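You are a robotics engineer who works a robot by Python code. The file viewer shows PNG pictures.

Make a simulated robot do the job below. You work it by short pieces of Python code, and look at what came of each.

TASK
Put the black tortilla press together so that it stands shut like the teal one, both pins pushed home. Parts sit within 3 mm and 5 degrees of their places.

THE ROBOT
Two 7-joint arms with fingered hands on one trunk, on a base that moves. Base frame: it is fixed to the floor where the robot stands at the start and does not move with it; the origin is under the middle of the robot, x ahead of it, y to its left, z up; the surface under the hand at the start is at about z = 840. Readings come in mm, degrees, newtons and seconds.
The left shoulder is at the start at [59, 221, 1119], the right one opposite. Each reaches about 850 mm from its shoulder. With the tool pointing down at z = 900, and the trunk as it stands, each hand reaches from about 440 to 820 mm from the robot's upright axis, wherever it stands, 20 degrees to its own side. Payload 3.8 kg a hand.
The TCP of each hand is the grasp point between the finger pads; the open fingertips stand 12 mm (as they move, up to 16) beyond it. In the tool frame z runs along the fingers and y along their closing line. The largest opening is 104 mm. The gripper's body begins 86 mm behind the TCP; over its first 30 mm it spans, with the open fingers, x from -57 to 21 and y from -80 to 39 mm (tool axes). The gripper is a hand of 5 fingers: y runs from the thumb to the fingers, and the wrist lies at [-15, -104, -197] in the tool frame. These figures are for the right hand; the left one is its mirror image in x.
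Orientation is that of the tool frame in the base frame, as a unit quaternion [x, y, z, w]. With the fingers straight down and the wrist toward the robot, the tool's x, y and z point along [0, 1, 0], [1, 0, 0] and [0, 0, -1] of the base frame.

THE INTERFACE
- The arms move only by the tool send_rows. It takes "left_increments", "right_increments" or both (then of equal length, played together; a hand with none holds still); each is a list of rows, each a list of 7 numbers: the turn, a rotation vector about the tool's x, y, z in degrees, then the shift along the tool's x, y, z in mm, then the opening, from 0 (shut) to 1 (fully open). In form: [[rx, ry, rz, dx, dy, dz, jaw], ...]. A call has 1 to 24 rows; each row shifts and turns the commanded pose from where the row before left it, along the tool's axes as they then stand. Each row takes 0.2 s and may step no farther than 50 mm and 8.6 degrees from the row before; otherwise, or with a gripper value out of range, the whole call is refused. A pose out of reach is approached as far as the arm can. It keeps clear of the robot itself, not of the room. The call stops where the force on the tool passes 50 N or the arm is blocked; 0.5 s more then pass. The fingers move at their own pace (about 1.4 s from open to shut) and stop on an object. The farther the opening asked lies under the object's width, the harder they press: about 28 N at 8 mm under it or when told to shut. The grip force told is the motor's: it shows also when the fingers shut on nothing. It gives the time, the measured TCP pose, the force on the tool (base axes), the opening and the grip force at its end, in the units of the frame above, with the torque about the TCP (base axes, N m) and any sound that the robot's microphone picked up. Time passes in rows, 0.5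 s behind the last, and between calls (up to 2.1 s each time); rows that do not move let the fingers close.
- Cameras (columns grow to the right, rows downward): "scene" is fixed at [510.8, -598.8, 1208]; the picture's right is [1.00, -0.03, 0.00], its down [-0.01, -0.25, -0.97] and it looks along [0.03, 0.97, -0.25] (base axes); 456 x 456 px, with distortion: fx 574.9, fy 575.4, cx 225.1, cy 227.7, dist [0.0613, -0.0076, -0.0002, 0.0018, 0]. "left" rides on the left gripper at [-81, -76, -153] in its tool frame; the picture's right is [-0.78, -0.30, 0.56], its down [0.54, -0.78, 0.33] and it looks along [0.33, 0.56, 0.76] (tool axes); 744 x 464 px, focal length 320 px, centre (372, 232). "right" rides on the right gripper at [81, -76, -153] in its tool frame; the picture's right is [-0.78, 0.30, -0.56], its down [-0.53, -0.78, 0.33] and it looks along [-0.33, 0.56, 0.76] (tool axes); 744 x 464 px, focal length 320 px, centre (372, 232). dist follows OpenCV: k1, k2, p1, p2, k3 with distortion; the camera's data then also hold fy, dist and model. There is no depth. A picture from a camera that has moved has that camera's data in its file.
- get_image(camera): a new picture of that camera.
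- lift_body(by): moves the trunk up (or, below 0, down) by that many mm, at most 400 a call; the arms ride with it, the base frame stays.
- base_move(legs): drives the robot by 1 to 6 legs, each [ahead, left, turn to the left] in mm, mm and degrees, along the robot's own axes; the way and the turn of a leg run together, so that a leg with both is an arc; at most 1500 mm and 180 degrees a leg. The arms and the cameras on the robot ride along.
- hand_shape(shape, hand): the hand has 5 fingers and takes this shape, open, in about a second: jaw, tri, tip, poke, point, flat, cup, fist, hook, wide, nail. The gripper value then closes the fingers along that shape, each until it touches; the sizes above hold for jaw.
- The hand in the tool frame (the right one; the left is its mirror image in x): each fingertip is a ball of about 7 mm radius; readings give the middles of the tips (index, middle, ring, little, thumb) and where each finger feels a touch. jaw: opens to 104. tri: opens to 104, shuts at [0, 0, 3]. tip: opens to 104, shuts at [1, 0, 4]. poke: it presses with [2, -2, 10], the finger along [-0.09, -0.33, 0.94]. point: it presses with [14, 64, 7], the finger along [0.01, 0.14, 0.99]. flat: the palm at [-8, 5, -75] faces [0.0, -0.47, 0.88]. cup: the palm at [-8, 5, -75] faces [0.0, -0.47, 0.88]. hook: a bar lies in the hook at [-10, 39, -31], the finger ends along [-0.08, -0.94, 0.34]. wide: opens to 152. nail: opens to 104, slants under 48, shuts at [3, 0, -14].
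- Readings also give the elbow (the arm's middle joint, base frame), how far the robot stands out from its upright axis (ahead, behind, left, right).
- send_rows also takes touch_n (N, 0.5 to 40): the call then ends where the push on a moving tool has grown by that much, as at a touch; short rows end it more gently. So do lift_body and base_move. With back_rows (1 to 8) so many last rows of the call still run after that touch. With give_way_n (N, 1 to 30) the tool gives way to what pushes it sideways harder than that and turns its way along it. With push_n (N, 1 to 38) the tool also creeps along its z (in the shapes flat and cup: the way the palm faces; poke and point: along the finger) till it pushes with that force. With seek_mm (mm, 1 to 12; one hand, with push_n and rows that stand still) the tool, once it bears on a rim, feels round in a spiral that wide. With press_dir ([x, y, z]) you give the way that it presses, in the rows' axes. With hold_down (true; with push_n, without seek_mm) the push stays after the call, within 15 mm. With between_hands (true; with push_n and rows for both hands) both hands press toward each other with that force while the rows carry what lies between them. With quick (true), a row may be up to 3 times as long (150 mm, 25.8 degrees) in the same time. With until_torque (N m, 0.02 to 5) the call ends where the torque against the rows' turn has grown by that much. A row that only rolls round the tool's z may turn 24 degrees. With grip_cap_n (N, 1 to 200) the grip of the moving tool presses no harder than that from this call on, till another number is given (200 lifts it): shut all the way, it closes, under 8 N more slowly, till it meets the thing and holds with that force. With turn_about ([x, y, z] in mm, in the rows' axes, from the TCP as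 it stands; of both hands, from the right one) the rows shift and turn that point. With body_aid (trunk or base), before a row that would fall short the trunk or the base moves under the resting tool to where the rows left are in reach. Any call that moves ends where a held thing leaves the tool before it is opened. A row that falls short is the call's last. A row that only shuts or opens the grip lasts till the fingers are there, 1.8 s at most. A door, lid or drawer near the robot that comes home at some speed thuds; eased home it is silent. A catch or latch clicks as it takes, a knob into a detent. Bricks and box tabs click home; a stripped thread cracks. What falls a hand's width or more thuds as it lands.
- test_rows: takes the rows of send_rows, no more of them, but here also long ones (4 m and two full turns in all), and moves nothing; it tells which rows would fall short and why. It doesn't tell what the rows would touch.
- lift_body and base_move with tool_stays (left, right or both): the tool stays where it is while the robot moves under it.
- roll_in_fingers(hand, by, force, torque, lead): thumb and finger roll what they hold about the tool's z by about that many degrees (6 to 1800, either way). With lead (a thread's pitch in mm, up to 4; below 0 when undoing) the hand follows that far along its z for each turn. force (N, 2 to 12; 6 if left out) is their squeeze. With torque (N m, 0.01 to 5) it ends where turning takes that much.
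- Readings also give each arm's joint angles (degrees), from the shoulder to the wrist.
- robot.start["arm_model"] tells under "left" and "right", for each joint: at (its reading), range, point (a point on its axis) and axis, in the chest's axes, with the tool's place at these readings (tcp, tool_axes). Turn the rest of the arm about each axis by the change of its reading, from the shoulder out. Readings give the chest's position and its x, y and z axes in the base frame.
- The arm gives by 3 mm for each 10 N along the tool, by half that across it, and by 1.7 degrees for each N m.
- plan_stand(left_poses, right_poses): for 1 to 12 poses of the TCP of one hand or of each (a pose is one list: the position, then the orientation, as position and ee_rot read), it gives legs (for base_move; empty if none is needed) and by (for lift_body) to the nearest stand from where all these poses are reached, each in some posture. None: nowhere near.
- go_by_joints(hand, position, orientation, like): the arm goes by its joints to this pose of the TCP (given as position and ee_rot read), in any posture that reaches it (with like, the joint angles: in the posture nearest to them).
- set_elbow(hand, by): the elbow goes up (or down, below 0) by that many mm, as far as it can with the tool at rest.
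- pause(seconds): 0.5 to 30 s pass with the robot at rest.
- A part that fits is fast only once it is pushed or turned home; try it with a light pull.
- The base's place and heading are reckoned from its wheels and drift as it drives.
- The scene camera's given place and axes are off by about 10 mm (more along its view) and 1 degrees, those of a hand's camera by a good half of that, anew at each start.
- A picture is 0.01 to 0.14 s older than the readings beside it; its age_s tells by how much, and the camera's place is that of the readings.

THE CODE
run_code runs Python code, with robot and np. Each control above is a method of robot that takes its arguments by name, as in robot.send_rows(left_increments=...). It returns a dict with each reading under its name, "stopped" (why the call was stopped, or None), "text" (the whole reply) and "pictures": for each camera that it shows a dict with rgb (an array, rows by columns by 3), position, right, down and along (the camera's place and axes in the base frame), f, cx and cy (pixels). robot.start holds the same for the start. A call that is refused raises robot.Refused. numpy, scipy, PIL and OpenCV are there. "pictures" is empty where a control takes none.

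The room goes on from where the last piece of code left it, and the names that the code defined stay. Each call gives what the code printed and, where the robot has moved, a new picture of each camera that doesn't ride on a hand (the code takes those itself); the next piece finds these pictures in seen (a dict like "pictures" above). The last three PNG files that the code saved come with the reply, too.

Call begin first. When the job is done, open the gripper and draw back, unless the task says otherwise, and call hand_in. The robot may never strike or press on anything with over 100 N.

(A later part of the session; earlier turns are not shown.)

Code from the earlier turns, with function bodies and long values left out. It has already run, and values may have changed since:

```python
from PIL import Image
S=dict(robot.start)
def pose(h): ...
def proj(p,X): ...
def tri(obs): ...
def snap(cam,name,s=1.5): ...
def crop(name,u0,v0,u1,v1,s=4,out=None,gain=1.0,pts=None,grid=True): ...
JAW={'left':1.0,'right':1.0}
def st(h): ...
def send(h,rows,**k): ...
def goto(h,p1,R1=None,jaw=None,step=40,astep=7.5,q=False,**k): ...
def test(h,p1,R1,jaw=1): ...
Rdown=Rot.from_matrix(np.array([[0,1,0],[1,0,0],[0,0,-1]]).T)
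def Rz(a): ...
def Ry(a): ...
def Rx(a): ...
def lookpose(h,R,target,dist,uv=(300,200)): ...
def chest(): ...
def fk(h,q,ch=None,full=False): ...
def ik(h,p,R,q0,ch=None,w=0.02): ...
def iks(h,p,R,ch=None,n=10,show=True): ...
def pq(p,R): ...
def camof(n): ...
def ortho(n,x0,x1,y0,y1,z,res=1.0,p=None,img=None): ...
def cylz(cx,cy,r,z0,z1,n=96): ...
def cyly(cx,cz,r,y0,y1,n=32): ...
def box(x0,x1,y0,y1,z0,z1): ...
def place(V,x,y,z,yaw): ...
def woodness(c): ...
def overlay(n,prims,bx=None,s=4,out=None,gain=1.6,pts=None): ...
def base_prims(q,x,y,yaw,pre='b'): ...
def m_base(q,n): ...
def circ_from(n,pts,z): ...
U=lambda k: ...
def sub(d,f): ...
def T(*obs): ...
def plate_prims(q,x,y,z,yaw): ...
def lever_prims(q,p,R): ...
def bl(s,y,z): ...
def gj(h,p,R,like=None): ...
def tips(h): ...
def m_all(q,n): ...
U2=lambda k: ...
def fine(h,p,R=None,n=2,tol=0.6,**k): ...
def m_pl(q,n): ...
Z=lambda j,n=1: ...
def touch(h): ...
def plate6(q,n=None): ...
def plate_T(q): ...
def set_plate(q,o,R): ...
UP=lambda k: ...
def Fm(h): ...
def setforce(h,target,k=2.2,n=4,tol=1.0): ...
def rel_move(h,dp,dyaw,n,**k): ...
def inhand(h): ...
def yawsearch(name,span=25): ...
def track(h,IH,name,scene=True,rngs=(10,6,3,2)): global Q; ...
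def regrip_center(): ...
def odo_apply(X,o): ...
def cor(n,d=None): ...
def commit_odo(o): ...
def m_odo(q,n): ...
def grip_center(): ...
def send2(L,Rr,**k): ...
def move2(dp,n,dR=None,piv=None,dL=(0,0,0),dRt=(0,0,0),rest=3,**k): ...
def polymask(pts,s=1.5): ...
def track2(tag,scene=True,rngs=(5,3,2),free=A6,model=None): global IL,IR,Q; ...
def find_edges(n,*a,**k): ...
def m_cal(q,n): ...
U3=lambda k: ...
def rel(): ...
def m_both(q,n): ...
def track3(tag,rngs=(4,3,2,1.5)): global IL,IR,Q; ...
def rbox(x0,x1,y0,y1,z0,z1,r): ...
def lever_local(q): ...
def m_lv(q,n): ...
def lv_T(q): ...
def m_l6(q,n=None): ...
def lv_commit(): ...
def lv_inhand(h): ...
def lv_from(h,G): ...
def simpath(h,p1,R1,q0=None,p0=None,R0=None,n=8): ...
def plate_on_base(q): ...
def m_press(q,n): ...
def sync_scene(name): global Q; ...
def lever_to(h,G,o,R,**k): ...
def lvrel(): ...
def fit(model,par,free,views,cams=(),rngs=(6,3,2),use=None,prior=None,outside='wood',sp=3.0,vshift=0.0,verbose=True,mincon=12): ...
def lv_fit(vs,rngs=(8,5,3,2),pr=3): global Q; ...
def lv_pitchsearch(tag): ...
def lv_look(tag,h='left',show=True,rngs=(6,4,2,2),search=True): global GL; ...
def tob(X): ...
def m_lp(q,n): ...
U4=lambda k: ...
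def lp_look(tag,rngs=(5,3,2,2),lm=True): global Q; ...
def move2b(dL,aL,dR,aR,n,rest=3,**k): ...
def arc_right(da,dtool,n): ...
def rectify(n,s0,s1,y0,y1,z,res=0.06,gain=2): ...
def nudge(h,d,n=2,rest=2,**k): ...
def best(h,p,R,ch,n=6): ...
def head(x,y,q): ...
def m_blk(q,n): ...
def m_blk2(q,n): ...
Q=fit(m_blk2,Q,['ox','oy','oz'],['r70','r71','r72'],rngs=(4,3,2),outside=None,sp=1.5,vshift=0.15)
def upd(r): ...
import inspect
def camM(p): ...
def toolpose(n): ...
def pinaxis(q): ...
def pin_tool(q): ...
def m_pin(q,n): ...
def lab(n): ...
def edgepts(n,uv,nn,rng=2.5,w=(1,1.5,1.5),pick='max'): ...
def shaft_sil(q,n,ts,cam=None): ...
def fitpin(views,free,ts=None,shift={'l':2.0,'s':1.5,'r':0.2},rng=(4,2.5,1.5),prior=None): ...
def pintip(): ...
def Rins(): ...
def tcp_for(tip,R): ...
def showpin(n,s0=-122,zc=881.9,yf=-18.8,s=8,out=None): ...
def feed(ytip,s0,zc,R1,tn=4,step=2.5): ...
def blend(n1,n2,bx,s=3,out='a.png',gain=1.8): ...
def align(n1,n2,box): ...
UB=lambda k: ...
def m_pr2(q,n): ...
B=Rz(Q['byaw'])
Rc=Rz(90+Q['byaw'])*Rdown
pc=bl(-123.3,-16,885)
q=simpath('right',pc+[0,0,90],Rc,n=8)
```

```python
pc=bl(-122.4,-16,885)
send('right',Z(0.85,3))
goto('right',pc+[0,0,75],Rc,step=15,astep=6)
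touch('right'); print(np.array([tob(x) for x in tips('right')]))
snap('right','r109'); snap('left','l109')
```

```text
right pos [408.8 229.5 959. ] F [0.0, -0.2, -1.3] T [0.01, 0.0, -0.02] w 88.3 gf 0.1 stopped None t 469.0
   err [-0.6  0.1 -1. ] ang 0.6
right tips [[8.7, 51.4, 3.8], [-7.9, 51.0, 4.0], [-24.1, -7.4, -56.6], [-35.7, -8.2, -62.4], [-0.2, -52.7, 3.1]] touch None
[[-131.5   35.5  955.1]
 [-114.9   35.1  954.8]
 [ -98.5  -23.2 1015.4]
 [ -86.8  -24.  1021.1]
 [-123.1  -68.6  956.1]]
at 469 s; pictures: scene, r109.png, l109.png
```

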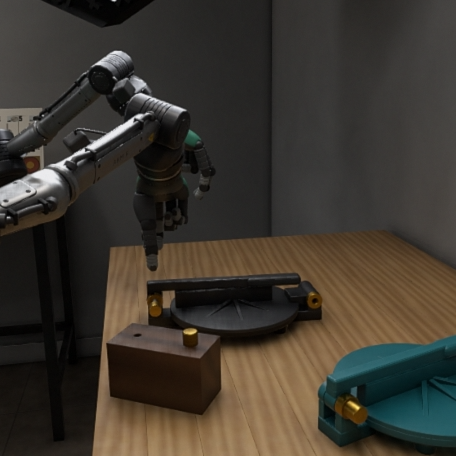

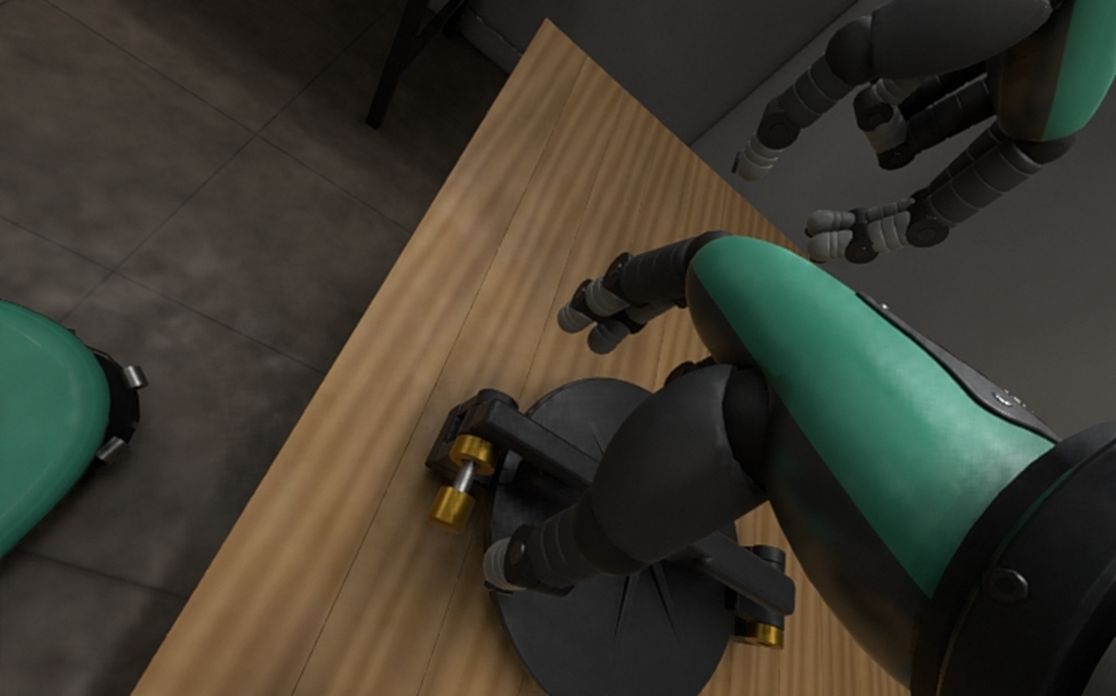

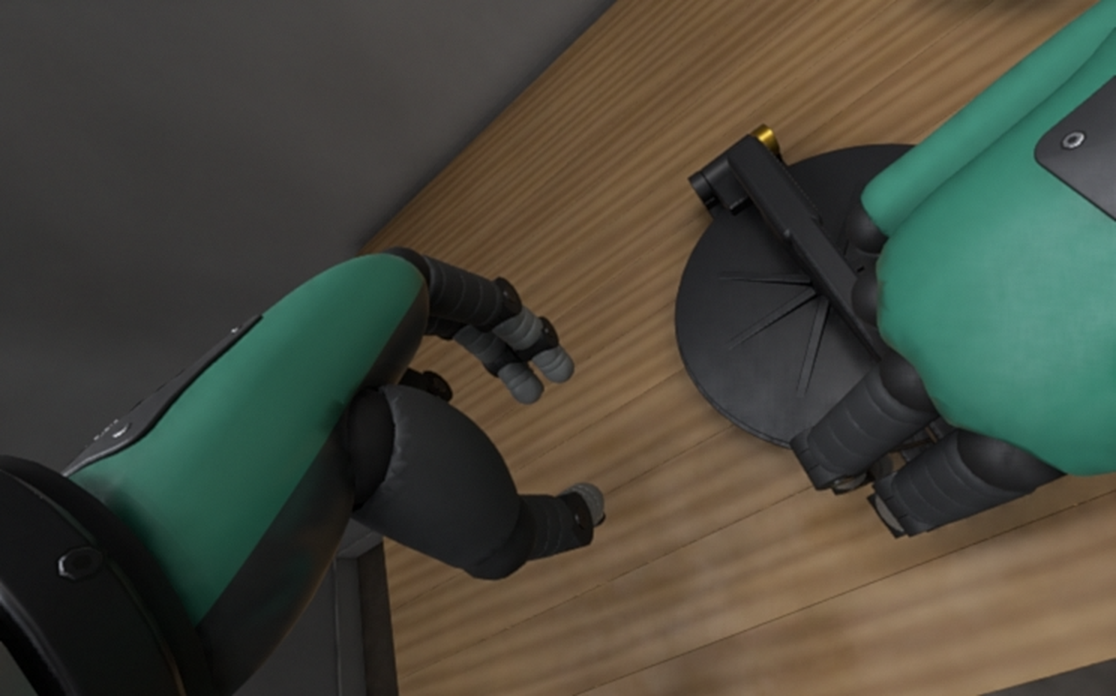

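```python
q=fit(m_pr2,Q,['bx','by','byaw'],['r109'],rngs=(4,2,1.5),use=UB,sp=1.5)
r=goto('right',pc+[0,0,25],Rc,step=8,touch_n=3)
if not r['stopped']: r=goto('right',pc,Rc,step=5,touch_n=3)
if not r['stopped']: fine('right',pc,Rc)
print(np.array([tob(x) for x in tips('right')]))
snap('right','r110',0); snap('scene','s110',0)
def headprim(yin,s0=-122,zc=881.9): return place(cyly(s0,zc,8.4,yin-16,yin),Q['bx'],Q['by'],0,Q['byaw'])
pr={k:v for k,v in m_press(Q,'r').items() if k in('bne1','bne2')}; pr['h']=headprim(-35)
tp=tips('right')[[0,1,4]]
overlay('r110',pr,bx=(300,170,440,420),s=4,out='a.png',gain=2,pts=tp)
overlay('s110',pr,bx=(125,265,185,330),s=10,out='b.png',gain=2,pts=tp)
```

```text
{'r109': (117, 0.33)} {'bx': 527.57, 'by': 258.39, 'byaw': 6.41} 
right pos [411.1 228.4 909.8] F [-0.1, -0.2, -0.3] T [0.04, 0.0, 0.0] w 88.3 gf 0.1 stopped None t 471.5
   err [ 1.7 -1.  -0.2] ang 0.4
right pos [408.9 229.8 884.7] F [-0.1, -0.7, 0.1] T [0.02, 0.03, 0.0] w 88.3 gf 0.1 stopped None t 473.1
   err [-0.5  0.4 -0.3] ang 0.2
right pos [409.5 229.8 884.7] F [-0.6, 0.3, 0.1] T [-0.01, 0.01, -0.02] w 88.3 gf 0.0 stopped None t 473.5
   err [ 0.1  0.4 -0.3] ang 0.21
[[-130.8   35.8  880.8]
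 [-114.2   35.3  880.6]
 [ -98.2  -23.   941.3]
 [ -86.6  -23.8  947.1]
 [-122.2  -68.4  881.7]]
at 474 s; pictures: scene, a.png, b.png
```

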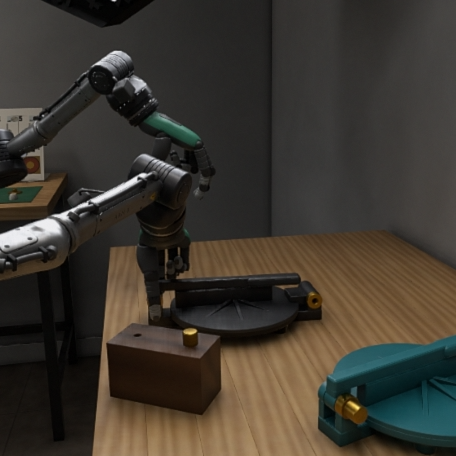

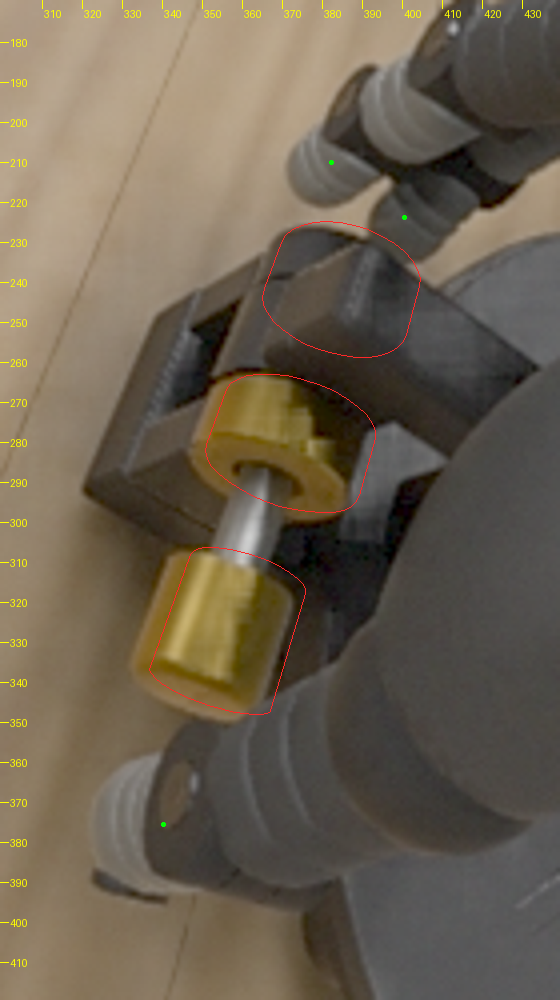

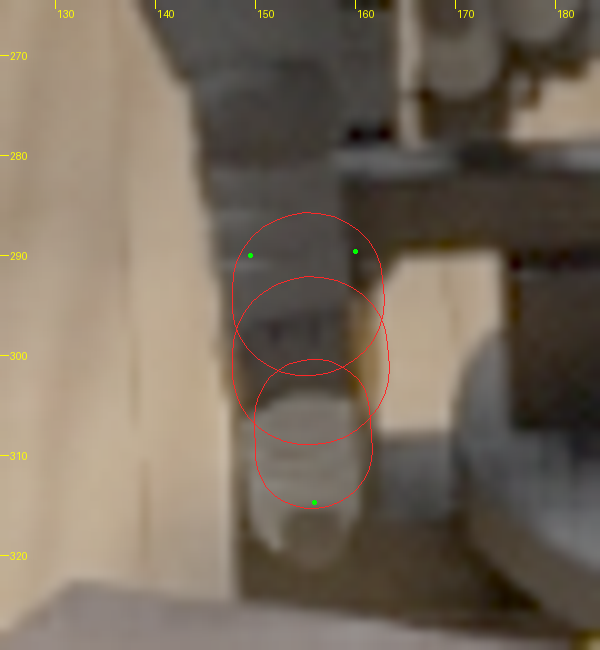

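```python
F0=Fm('right')
def rep(h='right'):
    p,R=pose(h); F=np.array(S.get(h+'_mean force'))-F0
    t=S.get(h+'_touch') or []; t=[None if x is None else tob(p+R.apply(x)).round(1).tolist() for x in t]
    print('jaw',JAW[h],'w',S[h+'_width'],'gf',S[h+'_gripper_force'],'tcp',tob(p),'F',B.inv().apply(F).round(1),t,S.get('sound',''),S['stopped'])
for j in [0.78,0.73,0.69]:
    r=send('right',Z(j,4),grip_cap_n=200); rep()
print(r['text'][:900])
```

```text
jaw 0.78 w 81.7 gf 0.1 tcp [-122.4  -15.3  884.9] F [ 0.1 -0.6  0.2] []  None
jaw 0.73 w 76.8 gf 0.1 tcp [-122.4  -15.3  884.9] F [ 0.1 -0.2  0.1] []  None
jaw 0.69 w 71.5 gf 0.1 tcp [-122.4  -15.4  884.9] F [ 0.1 -0.5  0.3] []  None
t: 479.0
left_position: [446.7, 374.1, 1020.2]
left_ee_rot: [0.657, 0.754, -0.001, 0.0]
left_contact_force: [-0.3, 0.1, -0.3]
left_mean force: [0.07, 0.17, -0.19]
left_torque: [-0.03, -0.01, 0.04]
left_width: 41.6
left_gripper_force: 0.1
left_shape: tri
left_fingertips: [[-9.1, 28.2, 3.3], [9.0, 27.7, 2.8], [25.0, -7.2, -55.8], [35.7, -9.0, -61.3], [0.2, -28.2, 3.6]]
left_joint angles: [62.6, 69.2, -28.4, 112.4, 63.1, -89.8, 37.1]
left_elbow: [89.5, 521.7, 1063.8]
right_position: [409.3, 230.0, 884.9]
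right_ee_rot: [-0.048, 0.999, -0.001, 0.0]
right_contact_force: [-0.1, -0.5, 0.5]
right_mean force: [0.07, -0.28, 0.04]
right_torque: [0.0, -0.01, -0.02]
right_width: 71.5
right_gripper_force: 0.1
right_shape: tri
right_fingertips: [[9.1, 42.5, 3.7], [-9.0, 42.5, 3.6], [-25.1, -6.7, -55.5], [-37.1, -8.3, -61.6], [-0.2, -43.9, 3.5]]
right_joint angles: [87.6, -1.3, -77.3, 65.4, 93.0, -64.9,
at 479 s; pictures: scene
```

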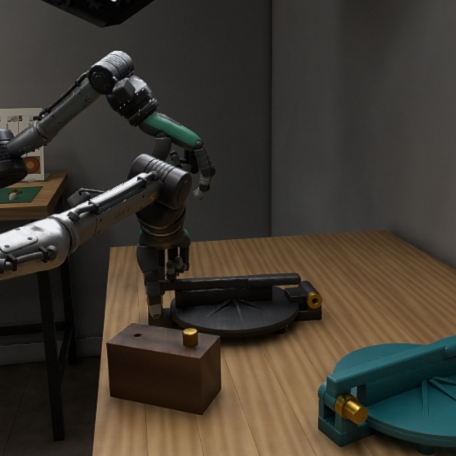

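```python
for j in [0.655,0.62]:
    r=send('right',Z(j,4)); rep()
snap('right','r111',0); overlay('r111',pr,bx=(300,170,440,420),s=4,out='a.png',gain=2,pts=tips('right')[[0,1,4]])
```

```text
jaw 0.655 w 68.1 gf 0.0 tcp [-122.5  -15.6  884.8] F [ 0.1 -0.7  0.3] [None, None, None, None, [-123.1, -51.7, 881.7]]  None
jaw 0.62 w 68.2 gf 0.1 tcp [-122.4  -15.2  885. ] F [ 0.2 -0.8  0. ] [[-131.7, 18.3, 882.0], [-114.8, 19.5, 879.8], None, None, [-122.0, -51.2, 881.3]]  None
at 481 s; pictures: scene, a.png
```

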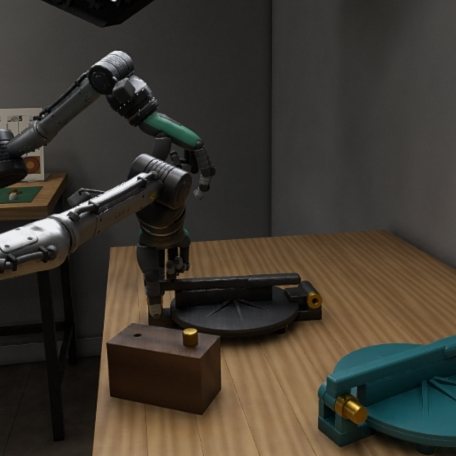

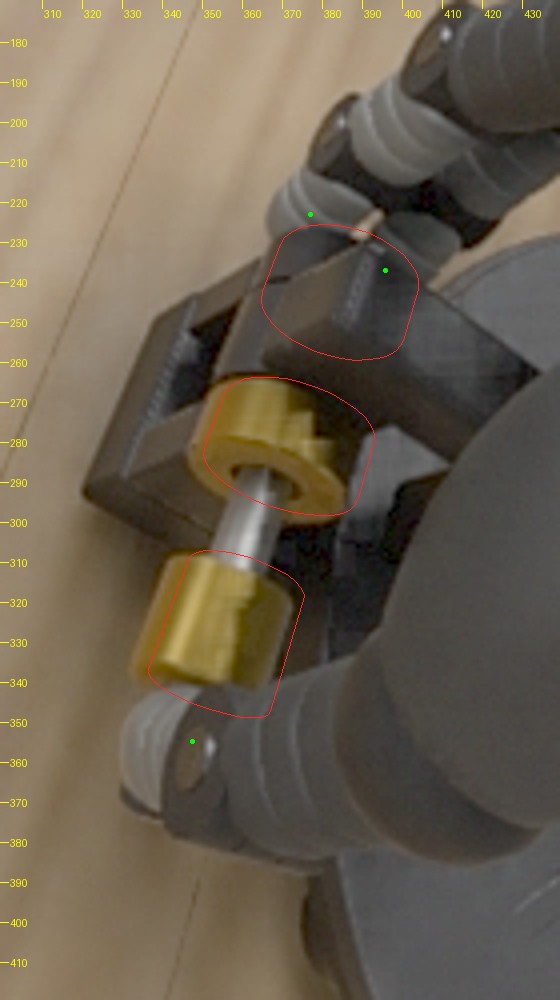

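```python
def snd(r): 
    return [l for l in r['text'].split('\n') if 'sound' in l or 'click' in l or 'heard' in l]
for j in [0.59,0.56]:
    r=send('right',Z(j,5),give_way_n=2); rep(); print(snd(r))
```

```text
jaw 0.59 w 62.6 gf 0.1 tcp [-121.9  -14.4  884.1] F [-0.2  1.8  0.6] [[-131.5, 16.8, 879.4], [-112.8, 17.5, 879.9], None, None, None]  None
['heard: snap']
jaw 0.56 w 59.8 gf 0.1 tcp [-122.1  -12.7  884.9] F [ 0.1  2.7 -0. ] [[-131.7, 19.2, 880.4], [-112.9, 18.7, 881.2], None, None, None]  None
[]
at 485 s; pictures: scene
```

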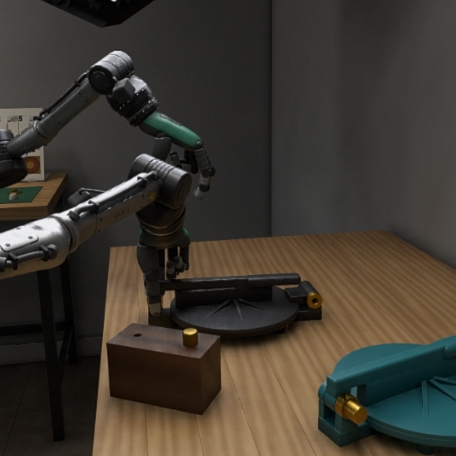

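```python
snap('right','r112',0); overlay('r112',pr,bx=(300,170,440,420),s=4,out='a.png',gain=2,pts=tips('right')[[0,1,4]])
snap('left','l112')
```

```text
at 485 s; pictures: a.png, l112.png
```

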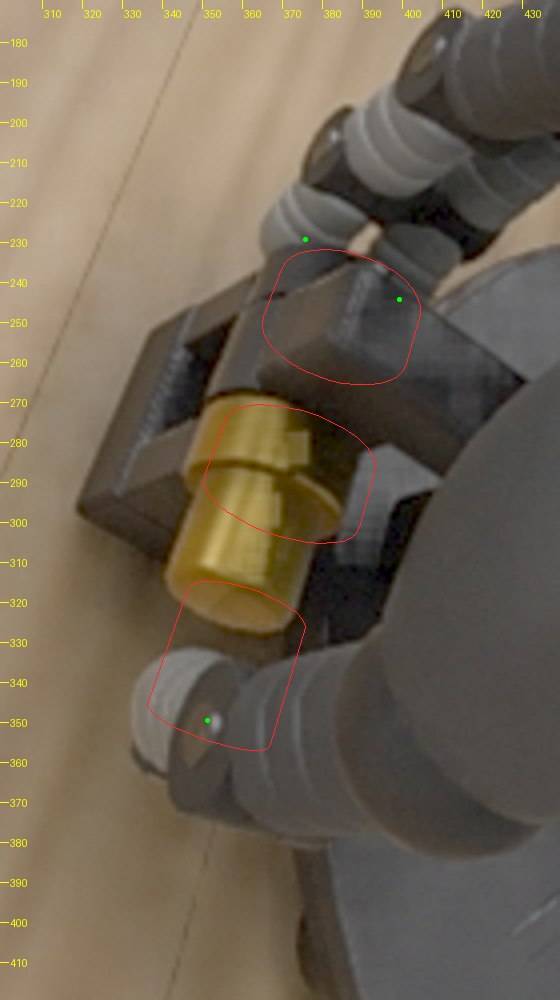

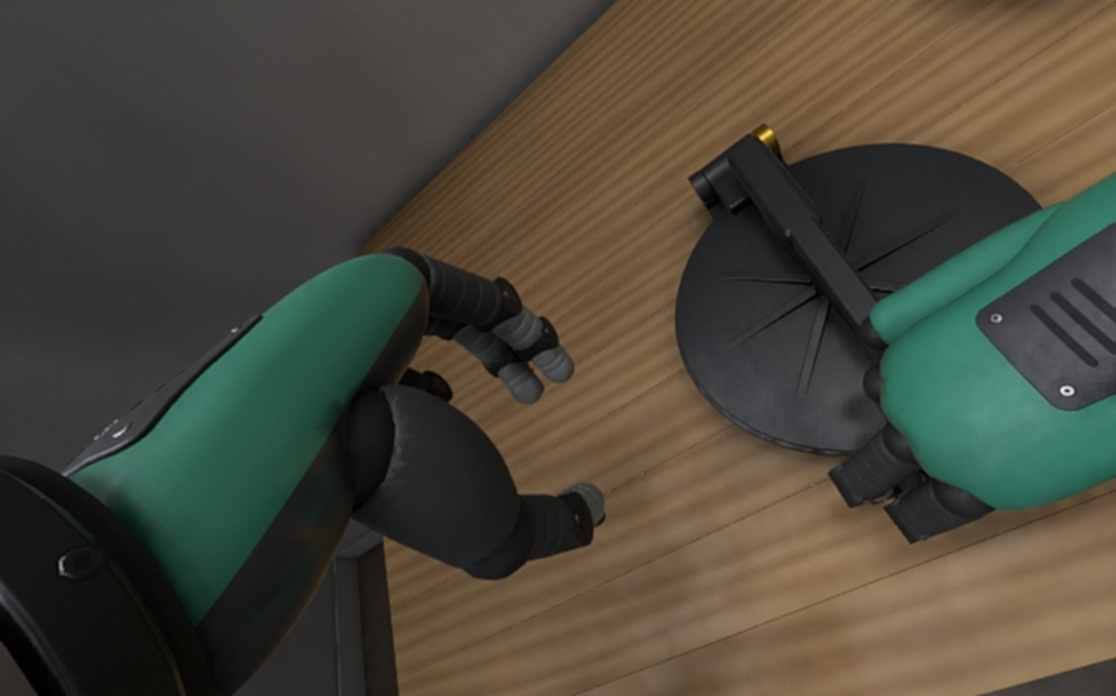

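```python
nudge('right',B.apply([0,3,0]))
for j in [0.53,0.50,0.47]:
    r=send('right',Z(j,5),give_way_n=2); rep(); print(snd(r))
for j in [0.52,0.58,0.7]:
    r=send('right',Z(j,3)); rep()
p,R=pose('right'); goto('right',p+[0,0,70],R,step=10,touch_n=4)
snap('right','r113')
```

```text
[-120.8  -10.1  885.3] [-0.65, 1.12, -0.47] None
jaw 0.53 w 56.0 gf 0.0 tcp [-120.9  -10.1  885.4] F [-0.3  0.6  0.1] [None, [-111.9, 17.5, 881.4], None, None, None]  None
[]
jaw 0.5 w 53.3 gf 0.1 tcp [-120.9   -9.6  885.4] F [-0.   1.1  0.1] [[-128.3, 18.1, 881.6], [-111.4, 18.4, 881.1], None, None, None]  None
[]
jaw 0.47 w 50.2 gf 4.4 tcp [-120.9   -9.6  885.4] F [-0.2  1.6  0.5] [[-129.4, 18.2, 881.3], [-111.3, 17.9, 881.8], None, None, [-121.4, -36.4, 883.0]]  None
[]
jaw 0.52 w 53.8 gf 0.1 tcp [-120.7  -10.4  885.4] F [-0.1  0.9  0.6] []  None
jaw 0.58 w 60.1 gf 0.1 tcp [-120.8  -10.2  885.4] F [-0.1 -0.2  0.4] []  None
jaw 0.7 w 73.3 gf 0.0 tcp [-120.8  -10.2  885.4] F [-0.1  0.   0.1] []  None
right pos [406.9 234.5 955.8] F [-0.8, 0.1, 0.0] T [-0.04, -0.01, -0.05] w 73.3 gf 0.0 stopped None t 496.3
   err [-3.5 -0.9  0.4] ang 0.0
at 496 s; pictures: scene, r113.png
```

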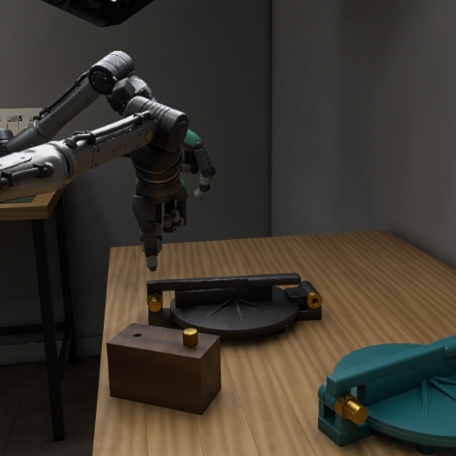

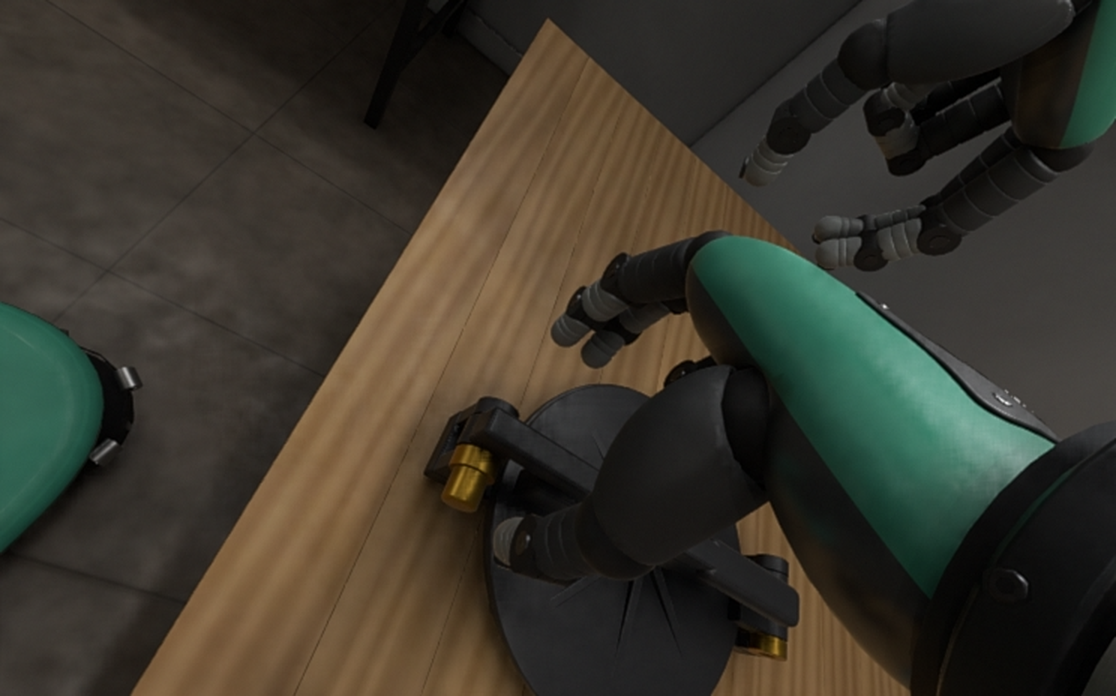

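```python
pp=bl(-35,15,886)
q=simpath('right',pp+[0,0,60],Rc,n=3); simpath('right',pp+B.apply([0,12,0]),Rc,q0=q,p0=pp+[0,0,60],R0=Rc,n=2)
print(S['left_position'])
```

```text
[ 97.  -9. -77.  51. 102. -69. -40.] e 0.0 m 14 [ 267. -119. 1108.]
   [ 99. -20. -75.  29. 104. -72. -51.] e 0.0 m 3 [ 248.  -67. 1117.]
   [103. -23. -90.  20. 122. -67. -58.] e 16.4 m 0 [ 239.  -50. 1127.]
   [100. -23. -90.  21. 120. -64. -58.] e 18.3 m 0 [ 239.  -50. 1113.]
   [ 96. -23. -90.  22. 118. -61. -59.] e 21.2 m 0 [ 239.  -50. 1098.]
[446.7, 374.1, 1020.2]
at 496 s; pictures: none, as the robot has not moved
```

```python
goto('right',np.array([440,40,1010.]),Rc,step=20)
Rl=Rz(Q['byaw']-90)*Rdown
pl=bl(-35,8,886)
print(S['left_joint angles']); iks('left',pl,Rl)
q=simpath('left',pl+[0,0,80],Rl,n=8); simpath('left',pl,Rl,q0=q,p0=pl+[0,0,80],R0=Rl,n=2)
```

```text
right pos [ 443.6   41.6 1009.5] F [-0.1, 0.6, 0.0] T [0.0, -0.03, 0.01] w 73.3 gf 0.1 stopped None t 499.1
   err [ 3.6  1.6 -0.5] ang 0.3
[63.0, 69.1, -28.3, 112.4, 63.2, -90.1, 37.1]
  q [ 90.8  51.6 -80.1  74.1 -62.7  74.4 113. ] margin 41 elbow [ 183.4  462.4 1083.1]
  q [ 77.8  48.5 -59.3  74.1 105.1 -81.8 -64.1] margin 33 elbow [ 183.2  453.6 1044.4]
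  q [ 69.3  43.8 -43.9  74.1  95.2 -88.4 -62.9] margin 27 elbow [ 184.7  439.1 1014.1]
   [ 66.  71. -33. 111.  70. -83.  27.] e 0.0 m 32 [  87.  522. 1069.]
   [ 70.  71. -39. 108.  77. -78.  15.] e 0.0 m 36 [  90.  521. 1074.]
   [ 77.  71. -49. 104.  85. -74.   3.] e 0.0 m 40 [  96.  520. 1084.]
   [ 81.  68. -54.  99.  92. -72. -10.] e 0.0 m 43 [ 109.  514. 1086.]
   [ 86.  65. -60.  94.  99. -73. -23.] e 0.0 m 42 [ 125.  506. 1090.]
   [ 87.  61. -62.  88. 105. -76. -36.] e 0.0 m 39 [ 146.  494. 1088.]
   [ 89.  55. -64.  81. 109. -81. -48.] e 0.0 m 34 [ 168.  477. 1089.]
   [ 92.  50. -68.  74. 112. -85. -60.] e 0.0 m 30 [ 190.  457. 1092.]
   [ 86.  50. -65.  74. 110. -83. -62.] e 0.0 m 32 [ 186.  458. 1072.]
   [ 80.  49. -63.  74. 108. -80. -65.] e 0.0 m 35 [ 183.  456. 1052.]
at 499 s; pictures: scene
```

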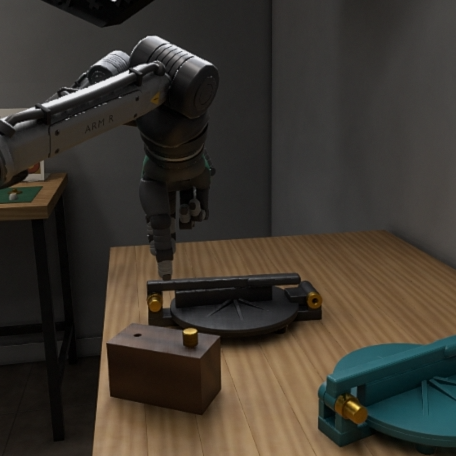

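```python
send('left',Z(0.5,3)); pl=bl(-35,4,886)
goto('left',pl+[0,0,70],Rl,step=15,astep=6)
snap('left','l114'); snap('right','r114')
for n in ['l114','r114']:
    q=fit(m_pr2,Q,['bx','by','byaw','ds','dy'],[n],rngs=(5,3,2,1.5),use=UB,sp=1.5)
```

```text
left pos [496.7 258.1 957.4] F [0.1, -0.7, 0.0] T [0.02, -0.03, -0.01] w 50.7 gf 0.1 stopped None t 504.0
   err [2.3 0.1 1.4] ang 0.2
{'l114': (200, 0.14)} {'bx': 527.7, 'by': 258.57, 'byaw': 5.53, 'ds': -0.25, 'dy': -2.95} 
{'r114': (107, 0.11)} {'bx': 527.69, 'by': 258.25, 'byaw': 5.56, 'ds': 0.33, 'dy': -4.53}
at 504 s; pictures: scene, l114.png, r114.png
```

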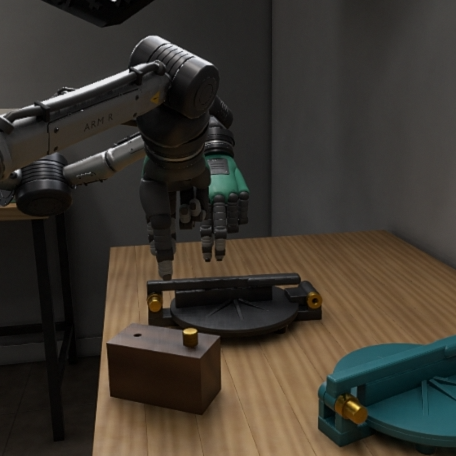

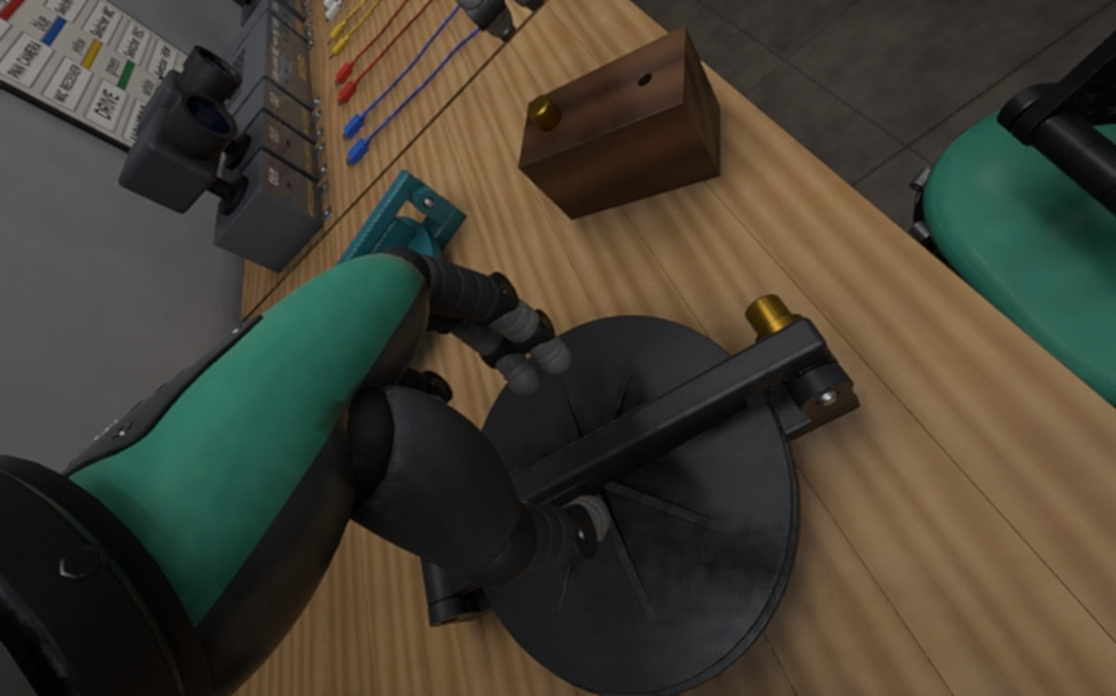

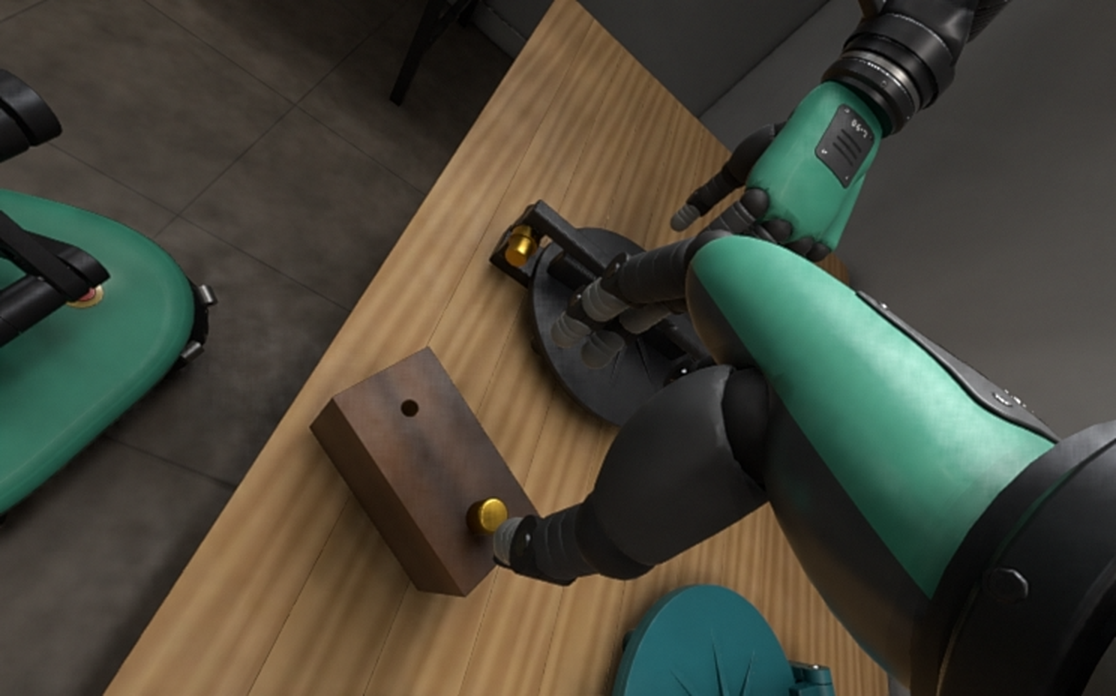

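```python
Q.update(bx=527.9,by=258.3,byaw=5.55,ds=0.1,dy=-3.5); B=Rz(Q['byaw']); Rl=Rz(Q['byaw']-90)*Rdown; pl=bl(-35,4,887)
r=goto('left',pl+[0,0,25],Rl,step=8,touch_n=3)
if not r['stopped']: r=goto('left',pl,Rl,step=5,touch_n=3)
fine('left',pl,Rl); F0=Fm('left'); snap('left','l115')
for i in range(7):
    nudge('left',B.apply([0,1.8,0])); rep('left')
    if S.get('left_touch'): break
```

```text
left pos [493.3 259.6 912. ] F [0.9, -0.8, -0.4] T [0.0, 0.02, -0.01] w 50.7 gf 0.1 stopped None t 506.3
   err [0.6 0.7 0. ] ang 0.4
left pos [492.6 260.  884.6] F [-0.1, -0.1, 0.7] T [-0.04, -0.02, -0.04] w 50.8 gf 0.0 stopped None t 508.0
   err [-0.1  1.1 -2.4] ang 0.4
left pos [492.7 258.3 887.1] F [-1.2, 0.2, 0.1] T [0.02, 0.0, 0.01] w 50.8 gf 0.0 stopped None t 509.6
   err [ 0.  -0.6  0.1] ang 0.33
[-34.5   5.6 885.4] [-0.39, 0.14, -0.22] None
jaw 0.5 w 50.8 gf 0.0 tcp [-34.5   5.6 885.4] F [-0.   0.4 -0.4] []  None
[-36.2   8.5 885.9] [-0.16, -0.39, 0.21] None
jaw 0.5 w 50.8 gf 0.0 tcp [-36.2   8.5 885.9] F [ 0.1 -0.1  0. ] []  None
[-35.    9.9 886.1] [0.15, -0.07, -0.16] None
jaw 0.5 w 50.8 gf 0.0 tcp [-35.    9.9 886.1] F [ 0.5  0.2 -0.3] []  None
[-35.6  10.3 887.3] [-0.39, 0.05, 0.17] None
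jaw 0.5 w 50.8 gf 0.1 tcp [-35.6  10.3 887.3] F [-0.   0.3  0. ] []  None
[-35.7  13.1 886.7] [0.28, -1.04, -0.04] None
jaw 0.5 w 51.5 gf 0.0 tcp [-35.7  13.1 886.7] F [ 0.5 -0.8 -0.2] [[-44.7, -14.0, 882.4], [-28.1, -14.1, 881.8], None, None, None]  None
at 515 s; pictures: scene, l115.png
```

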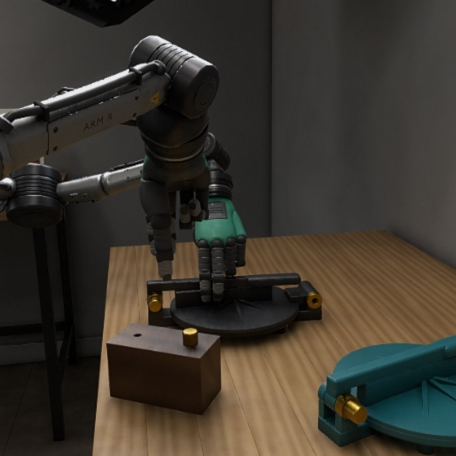

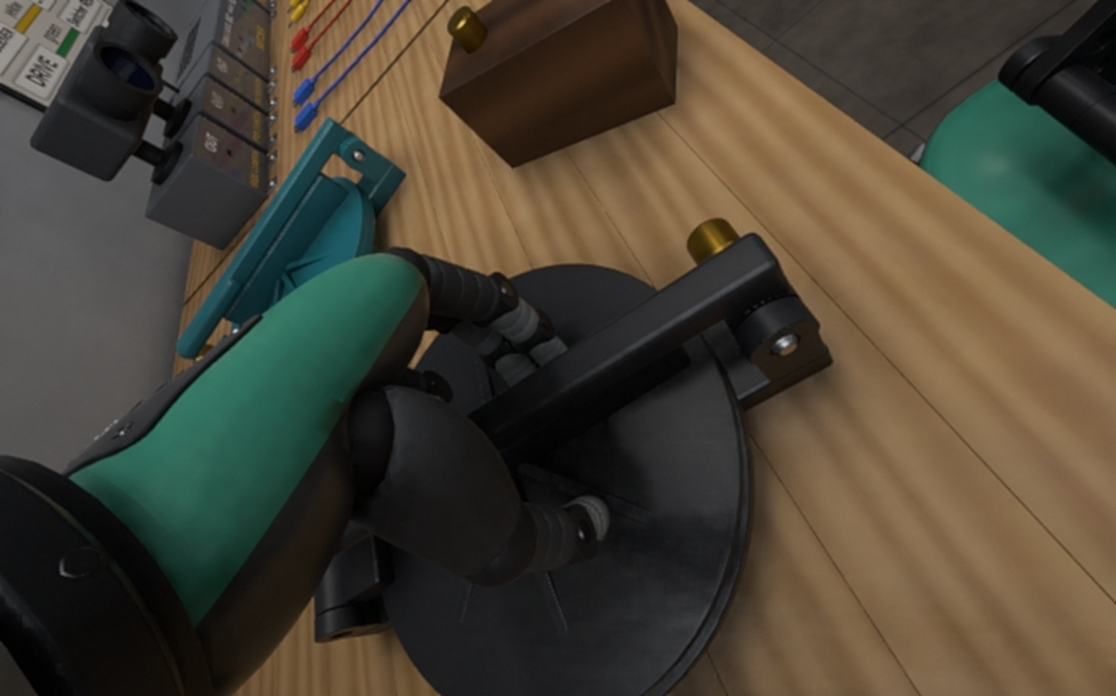

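```python
snap('left','l116',0)
for i in range(2):
    nudge('left',B.apply([0,1.6,0])); rep('left')
snap('left','l117',0)
a=crop('l116',420,200,560,464,s=3.5,out='a.png',gain=2.2); b=crop('l117',420,200,560,464,s=3.5,out='a.png',gain=2.2)
def hcat(ims,out='a.png'):
    o=Image.new('RGB',(sum(i.width for i in ims),max(i.height for i in ims))); x=0
    for i in ims: o.paste(i,(x,0)); x+=i.width
    o.save(out)
hcat([a,b])
for n in ['l116','l117']: q=fit(m_pr2,Q,['bx','by','byaw','ds','dy'],[n],rngs=(5,3,2,1.5),use=UB,sp=1.5)
```

```text
[-35.4  13.6 886.3] [-0.05, -1.91, 0.04] None
jaw 0.5 w 52.6 gf 0.0 tcp [-35.4  13.6 886.3] F [ 0.1 -1.6 -0.1] [[-42.6, -14.5, 883.5], [-27.4, -13.3, 882.5], None, None, None]  None
[-34.8  14.6 886.3] [0.31, -3.81, -0.19] None
jaw 0.5 w 52.9 gf 0.1 tcp [-34.8  14.6 886.3] F [ 0.3 -3.6 -0.4] [[-44.3, -14.4, 882.5], [-26.3, -13.3, 882.2], None, None, None]  None
{'l116': (180, 0.32)} {'bx': 527.74, 'by': 256.56, 'byaw': 6.22, 'ds': 0.98, 'dy': -2.08} 
{'l117': (189, 0.19)} {'bx': 529.59, 'by': 257.23, 'byaw': 5.59, 'ds': -1.5, 'dy': -2.98}
at 517 s; pictures: scene, a.png
```

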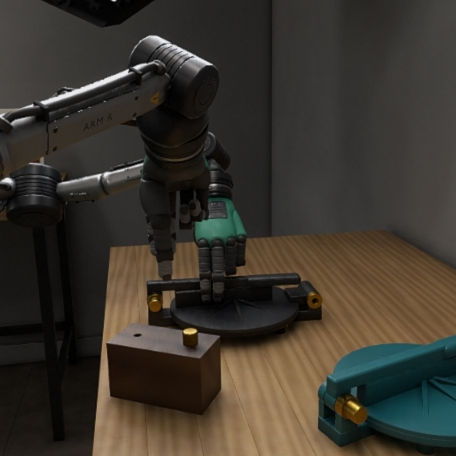

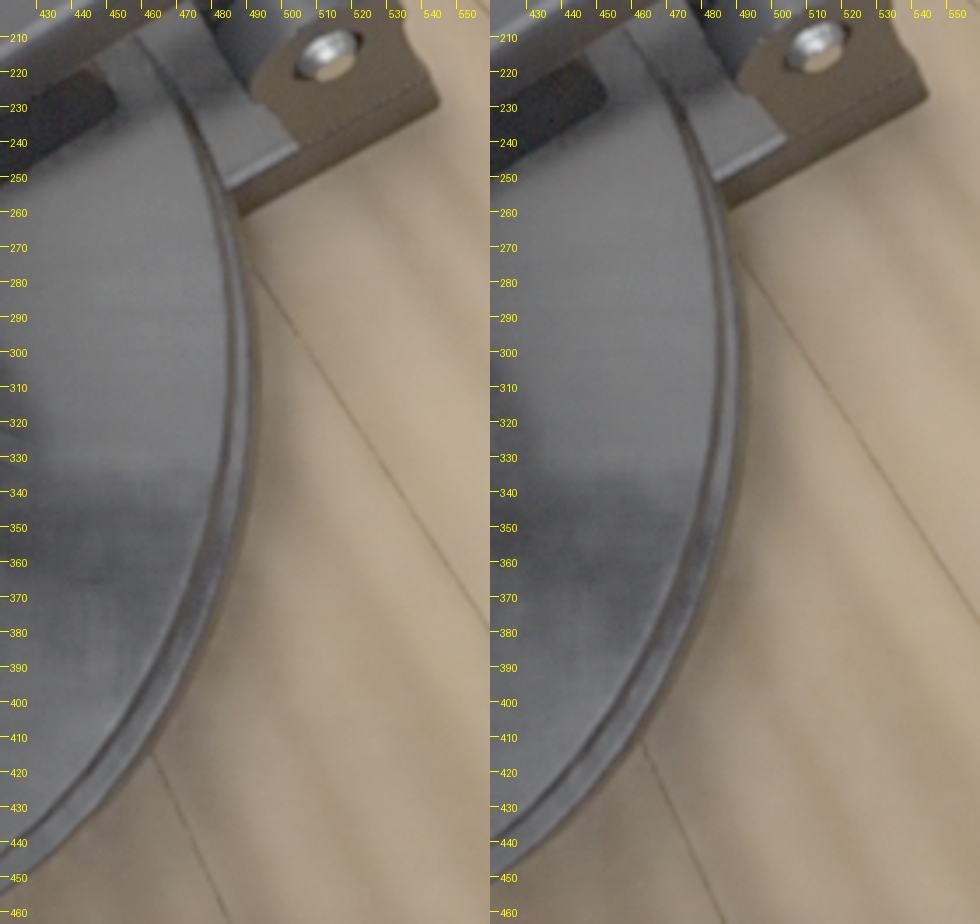

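```python
ims=[]
for i in range(2):
    nudge('left',B.apply([0,1.5,0])); rep('left'); n='l%d'%(118+i); snap('left',n,0); ims.append(crop(n,400,200,540,464,s=3.5,out='a.png',gain=2.2))
hcat(ims)
```

```text
[-35.1  14.9 886.2] [0.6, -6.11, -0.53] None
jaw 0.5 w 52.0 gf 0.0 tcp [-35.1  14.9 886.2] F [ 0.3 -5.9 -0.7] [[-43.8, -13.5, 882.5], [-26.5, -12.1, 882.3], None, None, None]  None
[-35.3  15.6 887.9] [1.93, -7.34, -0.31] None
jaw 0.5 w 52.5 gf 0.0 tcp [-35.3  15.6 887.9] F [ 1.5 -7.2 -0.5] [[-44.9, -12.5, 884.3], [-26.9, -12.7, 884.1], None, None, None]  None
at 519 s; pictures: scene, a.png
```

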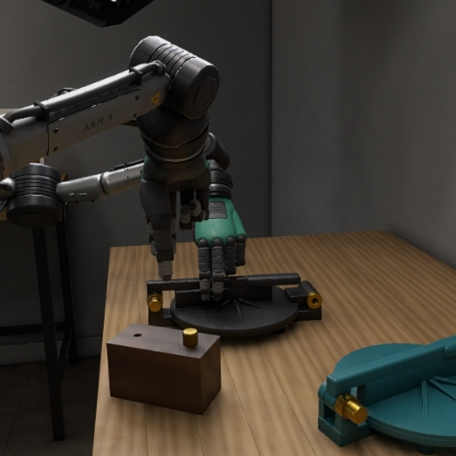

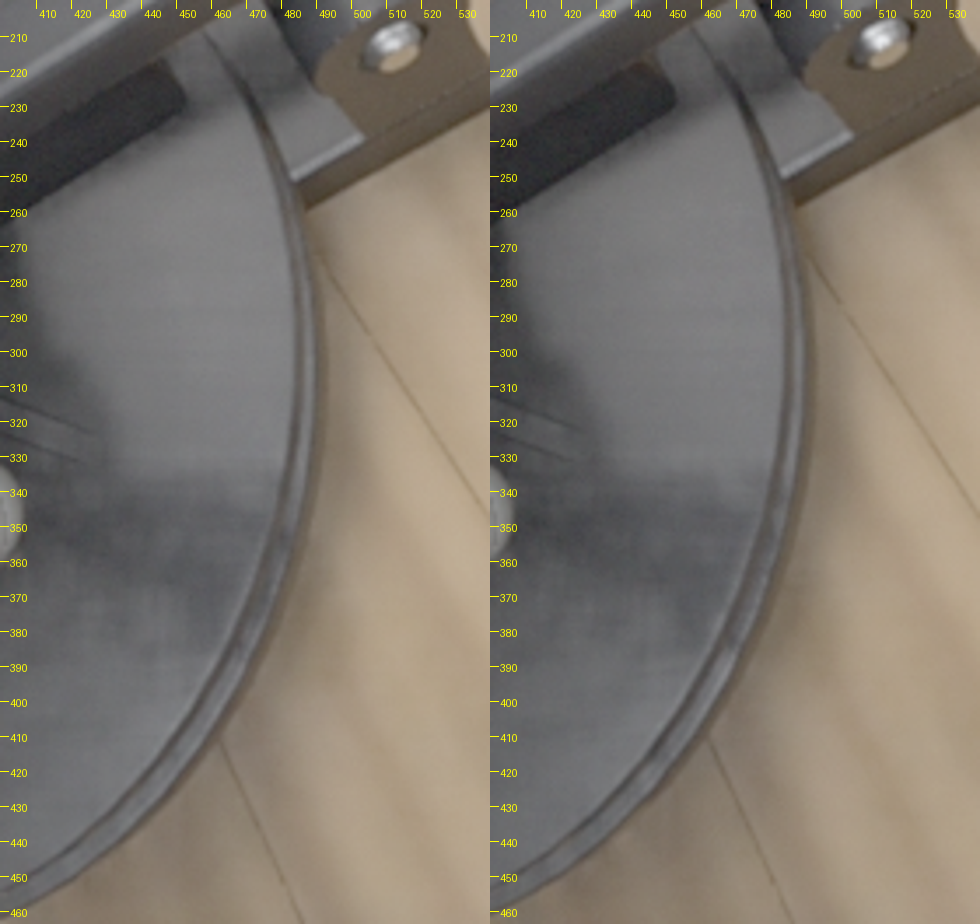

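```python
ims=[]
for i in range(2):
    nudge('left',B.apply([-0.4,1.4,0])); rep('left'); n='l%d'%(120+i); snap('left',n,0); ims.append(crop(n,400,200,540,464,s=3.5,out='a.png',gain=2.2))
    if (B.inv().apply(np.array(S['left_mean force'])-F0))[1]>-6.5: break
hcat(ims)
```

```text
[-36.4  17.1 886.2] [0.65, -6.44, -0.56] None
jaw 0.5 w 51.7 gf 0.1 tcp [-36.4  17.1 886.2] F [ 0.4 -6.2 -0.7] [[-45.9, -11.1, 882.7], [-27.2, -9.8, 882.2], None, None, None]  None
at 520 s; pictures: scene, a.png
```

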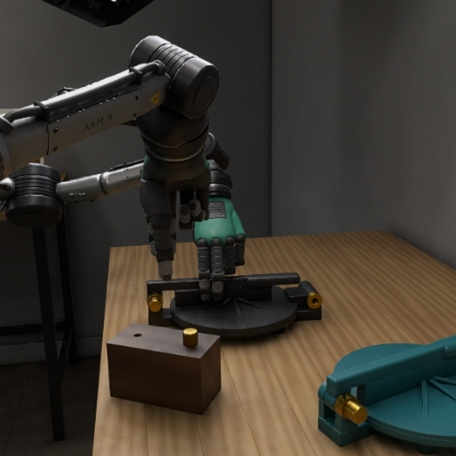

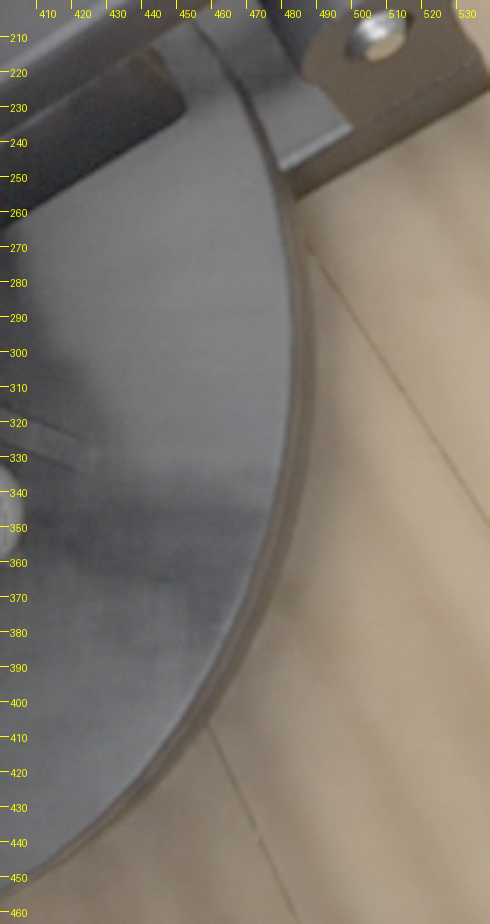

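```python
nudge('left',B.apply([0,-13,0]),n=4)
p,R=pose('left'); goto('left',p+[0,0,75],R,step=12,touch_n=4)
snap('left','l121')
goto('left',bl(-30,84,975),Rz(6)*Rdown,step=15,astep=6)
snap('left','l122')
Q.update(dy=0,da=0)
for n in ['l121','l122']: q=fit(m_pr2,Q,['bx','by','byaw','ds','dy'],[n],rngs=(5,3,2,1.5),use=UB,sp=1.5)
```

```text
[-35.4   7.3 887.1] [0.06, 0.03, 0.37] None
left pos [490.1 263.5 961.6] F [0.0, -0.2, 0.1] T [0.0, 0.0, 0.01] w 51.3 gf 0.0 stopped None t 525.3
   err [-1.9  1.4 -0.5] ang 0.0
left pos [492.9 339.2 973.9] F [0.3, 0.0, -0.8] T [0.02, 0.0, 0.0] w 51.3 gf 0.0 stopped None t 528.9
   err [ 3.   0.2 -1.1] ang 0.4
{'l121': (207, 0.13)} {'bx': 528.12, 'by': 257.68, 'byaw': 5.26, 'ds': -0.03, 'dy': -0.15} 
{'l122': (400, 0.11)} {'bx': 529.67, 'by': 257.76, 'byaw': 5.49, 'ds': 0.03, 'dy': 0.03}
at 529 s; pictures: scene, l121.png, l122.png
```

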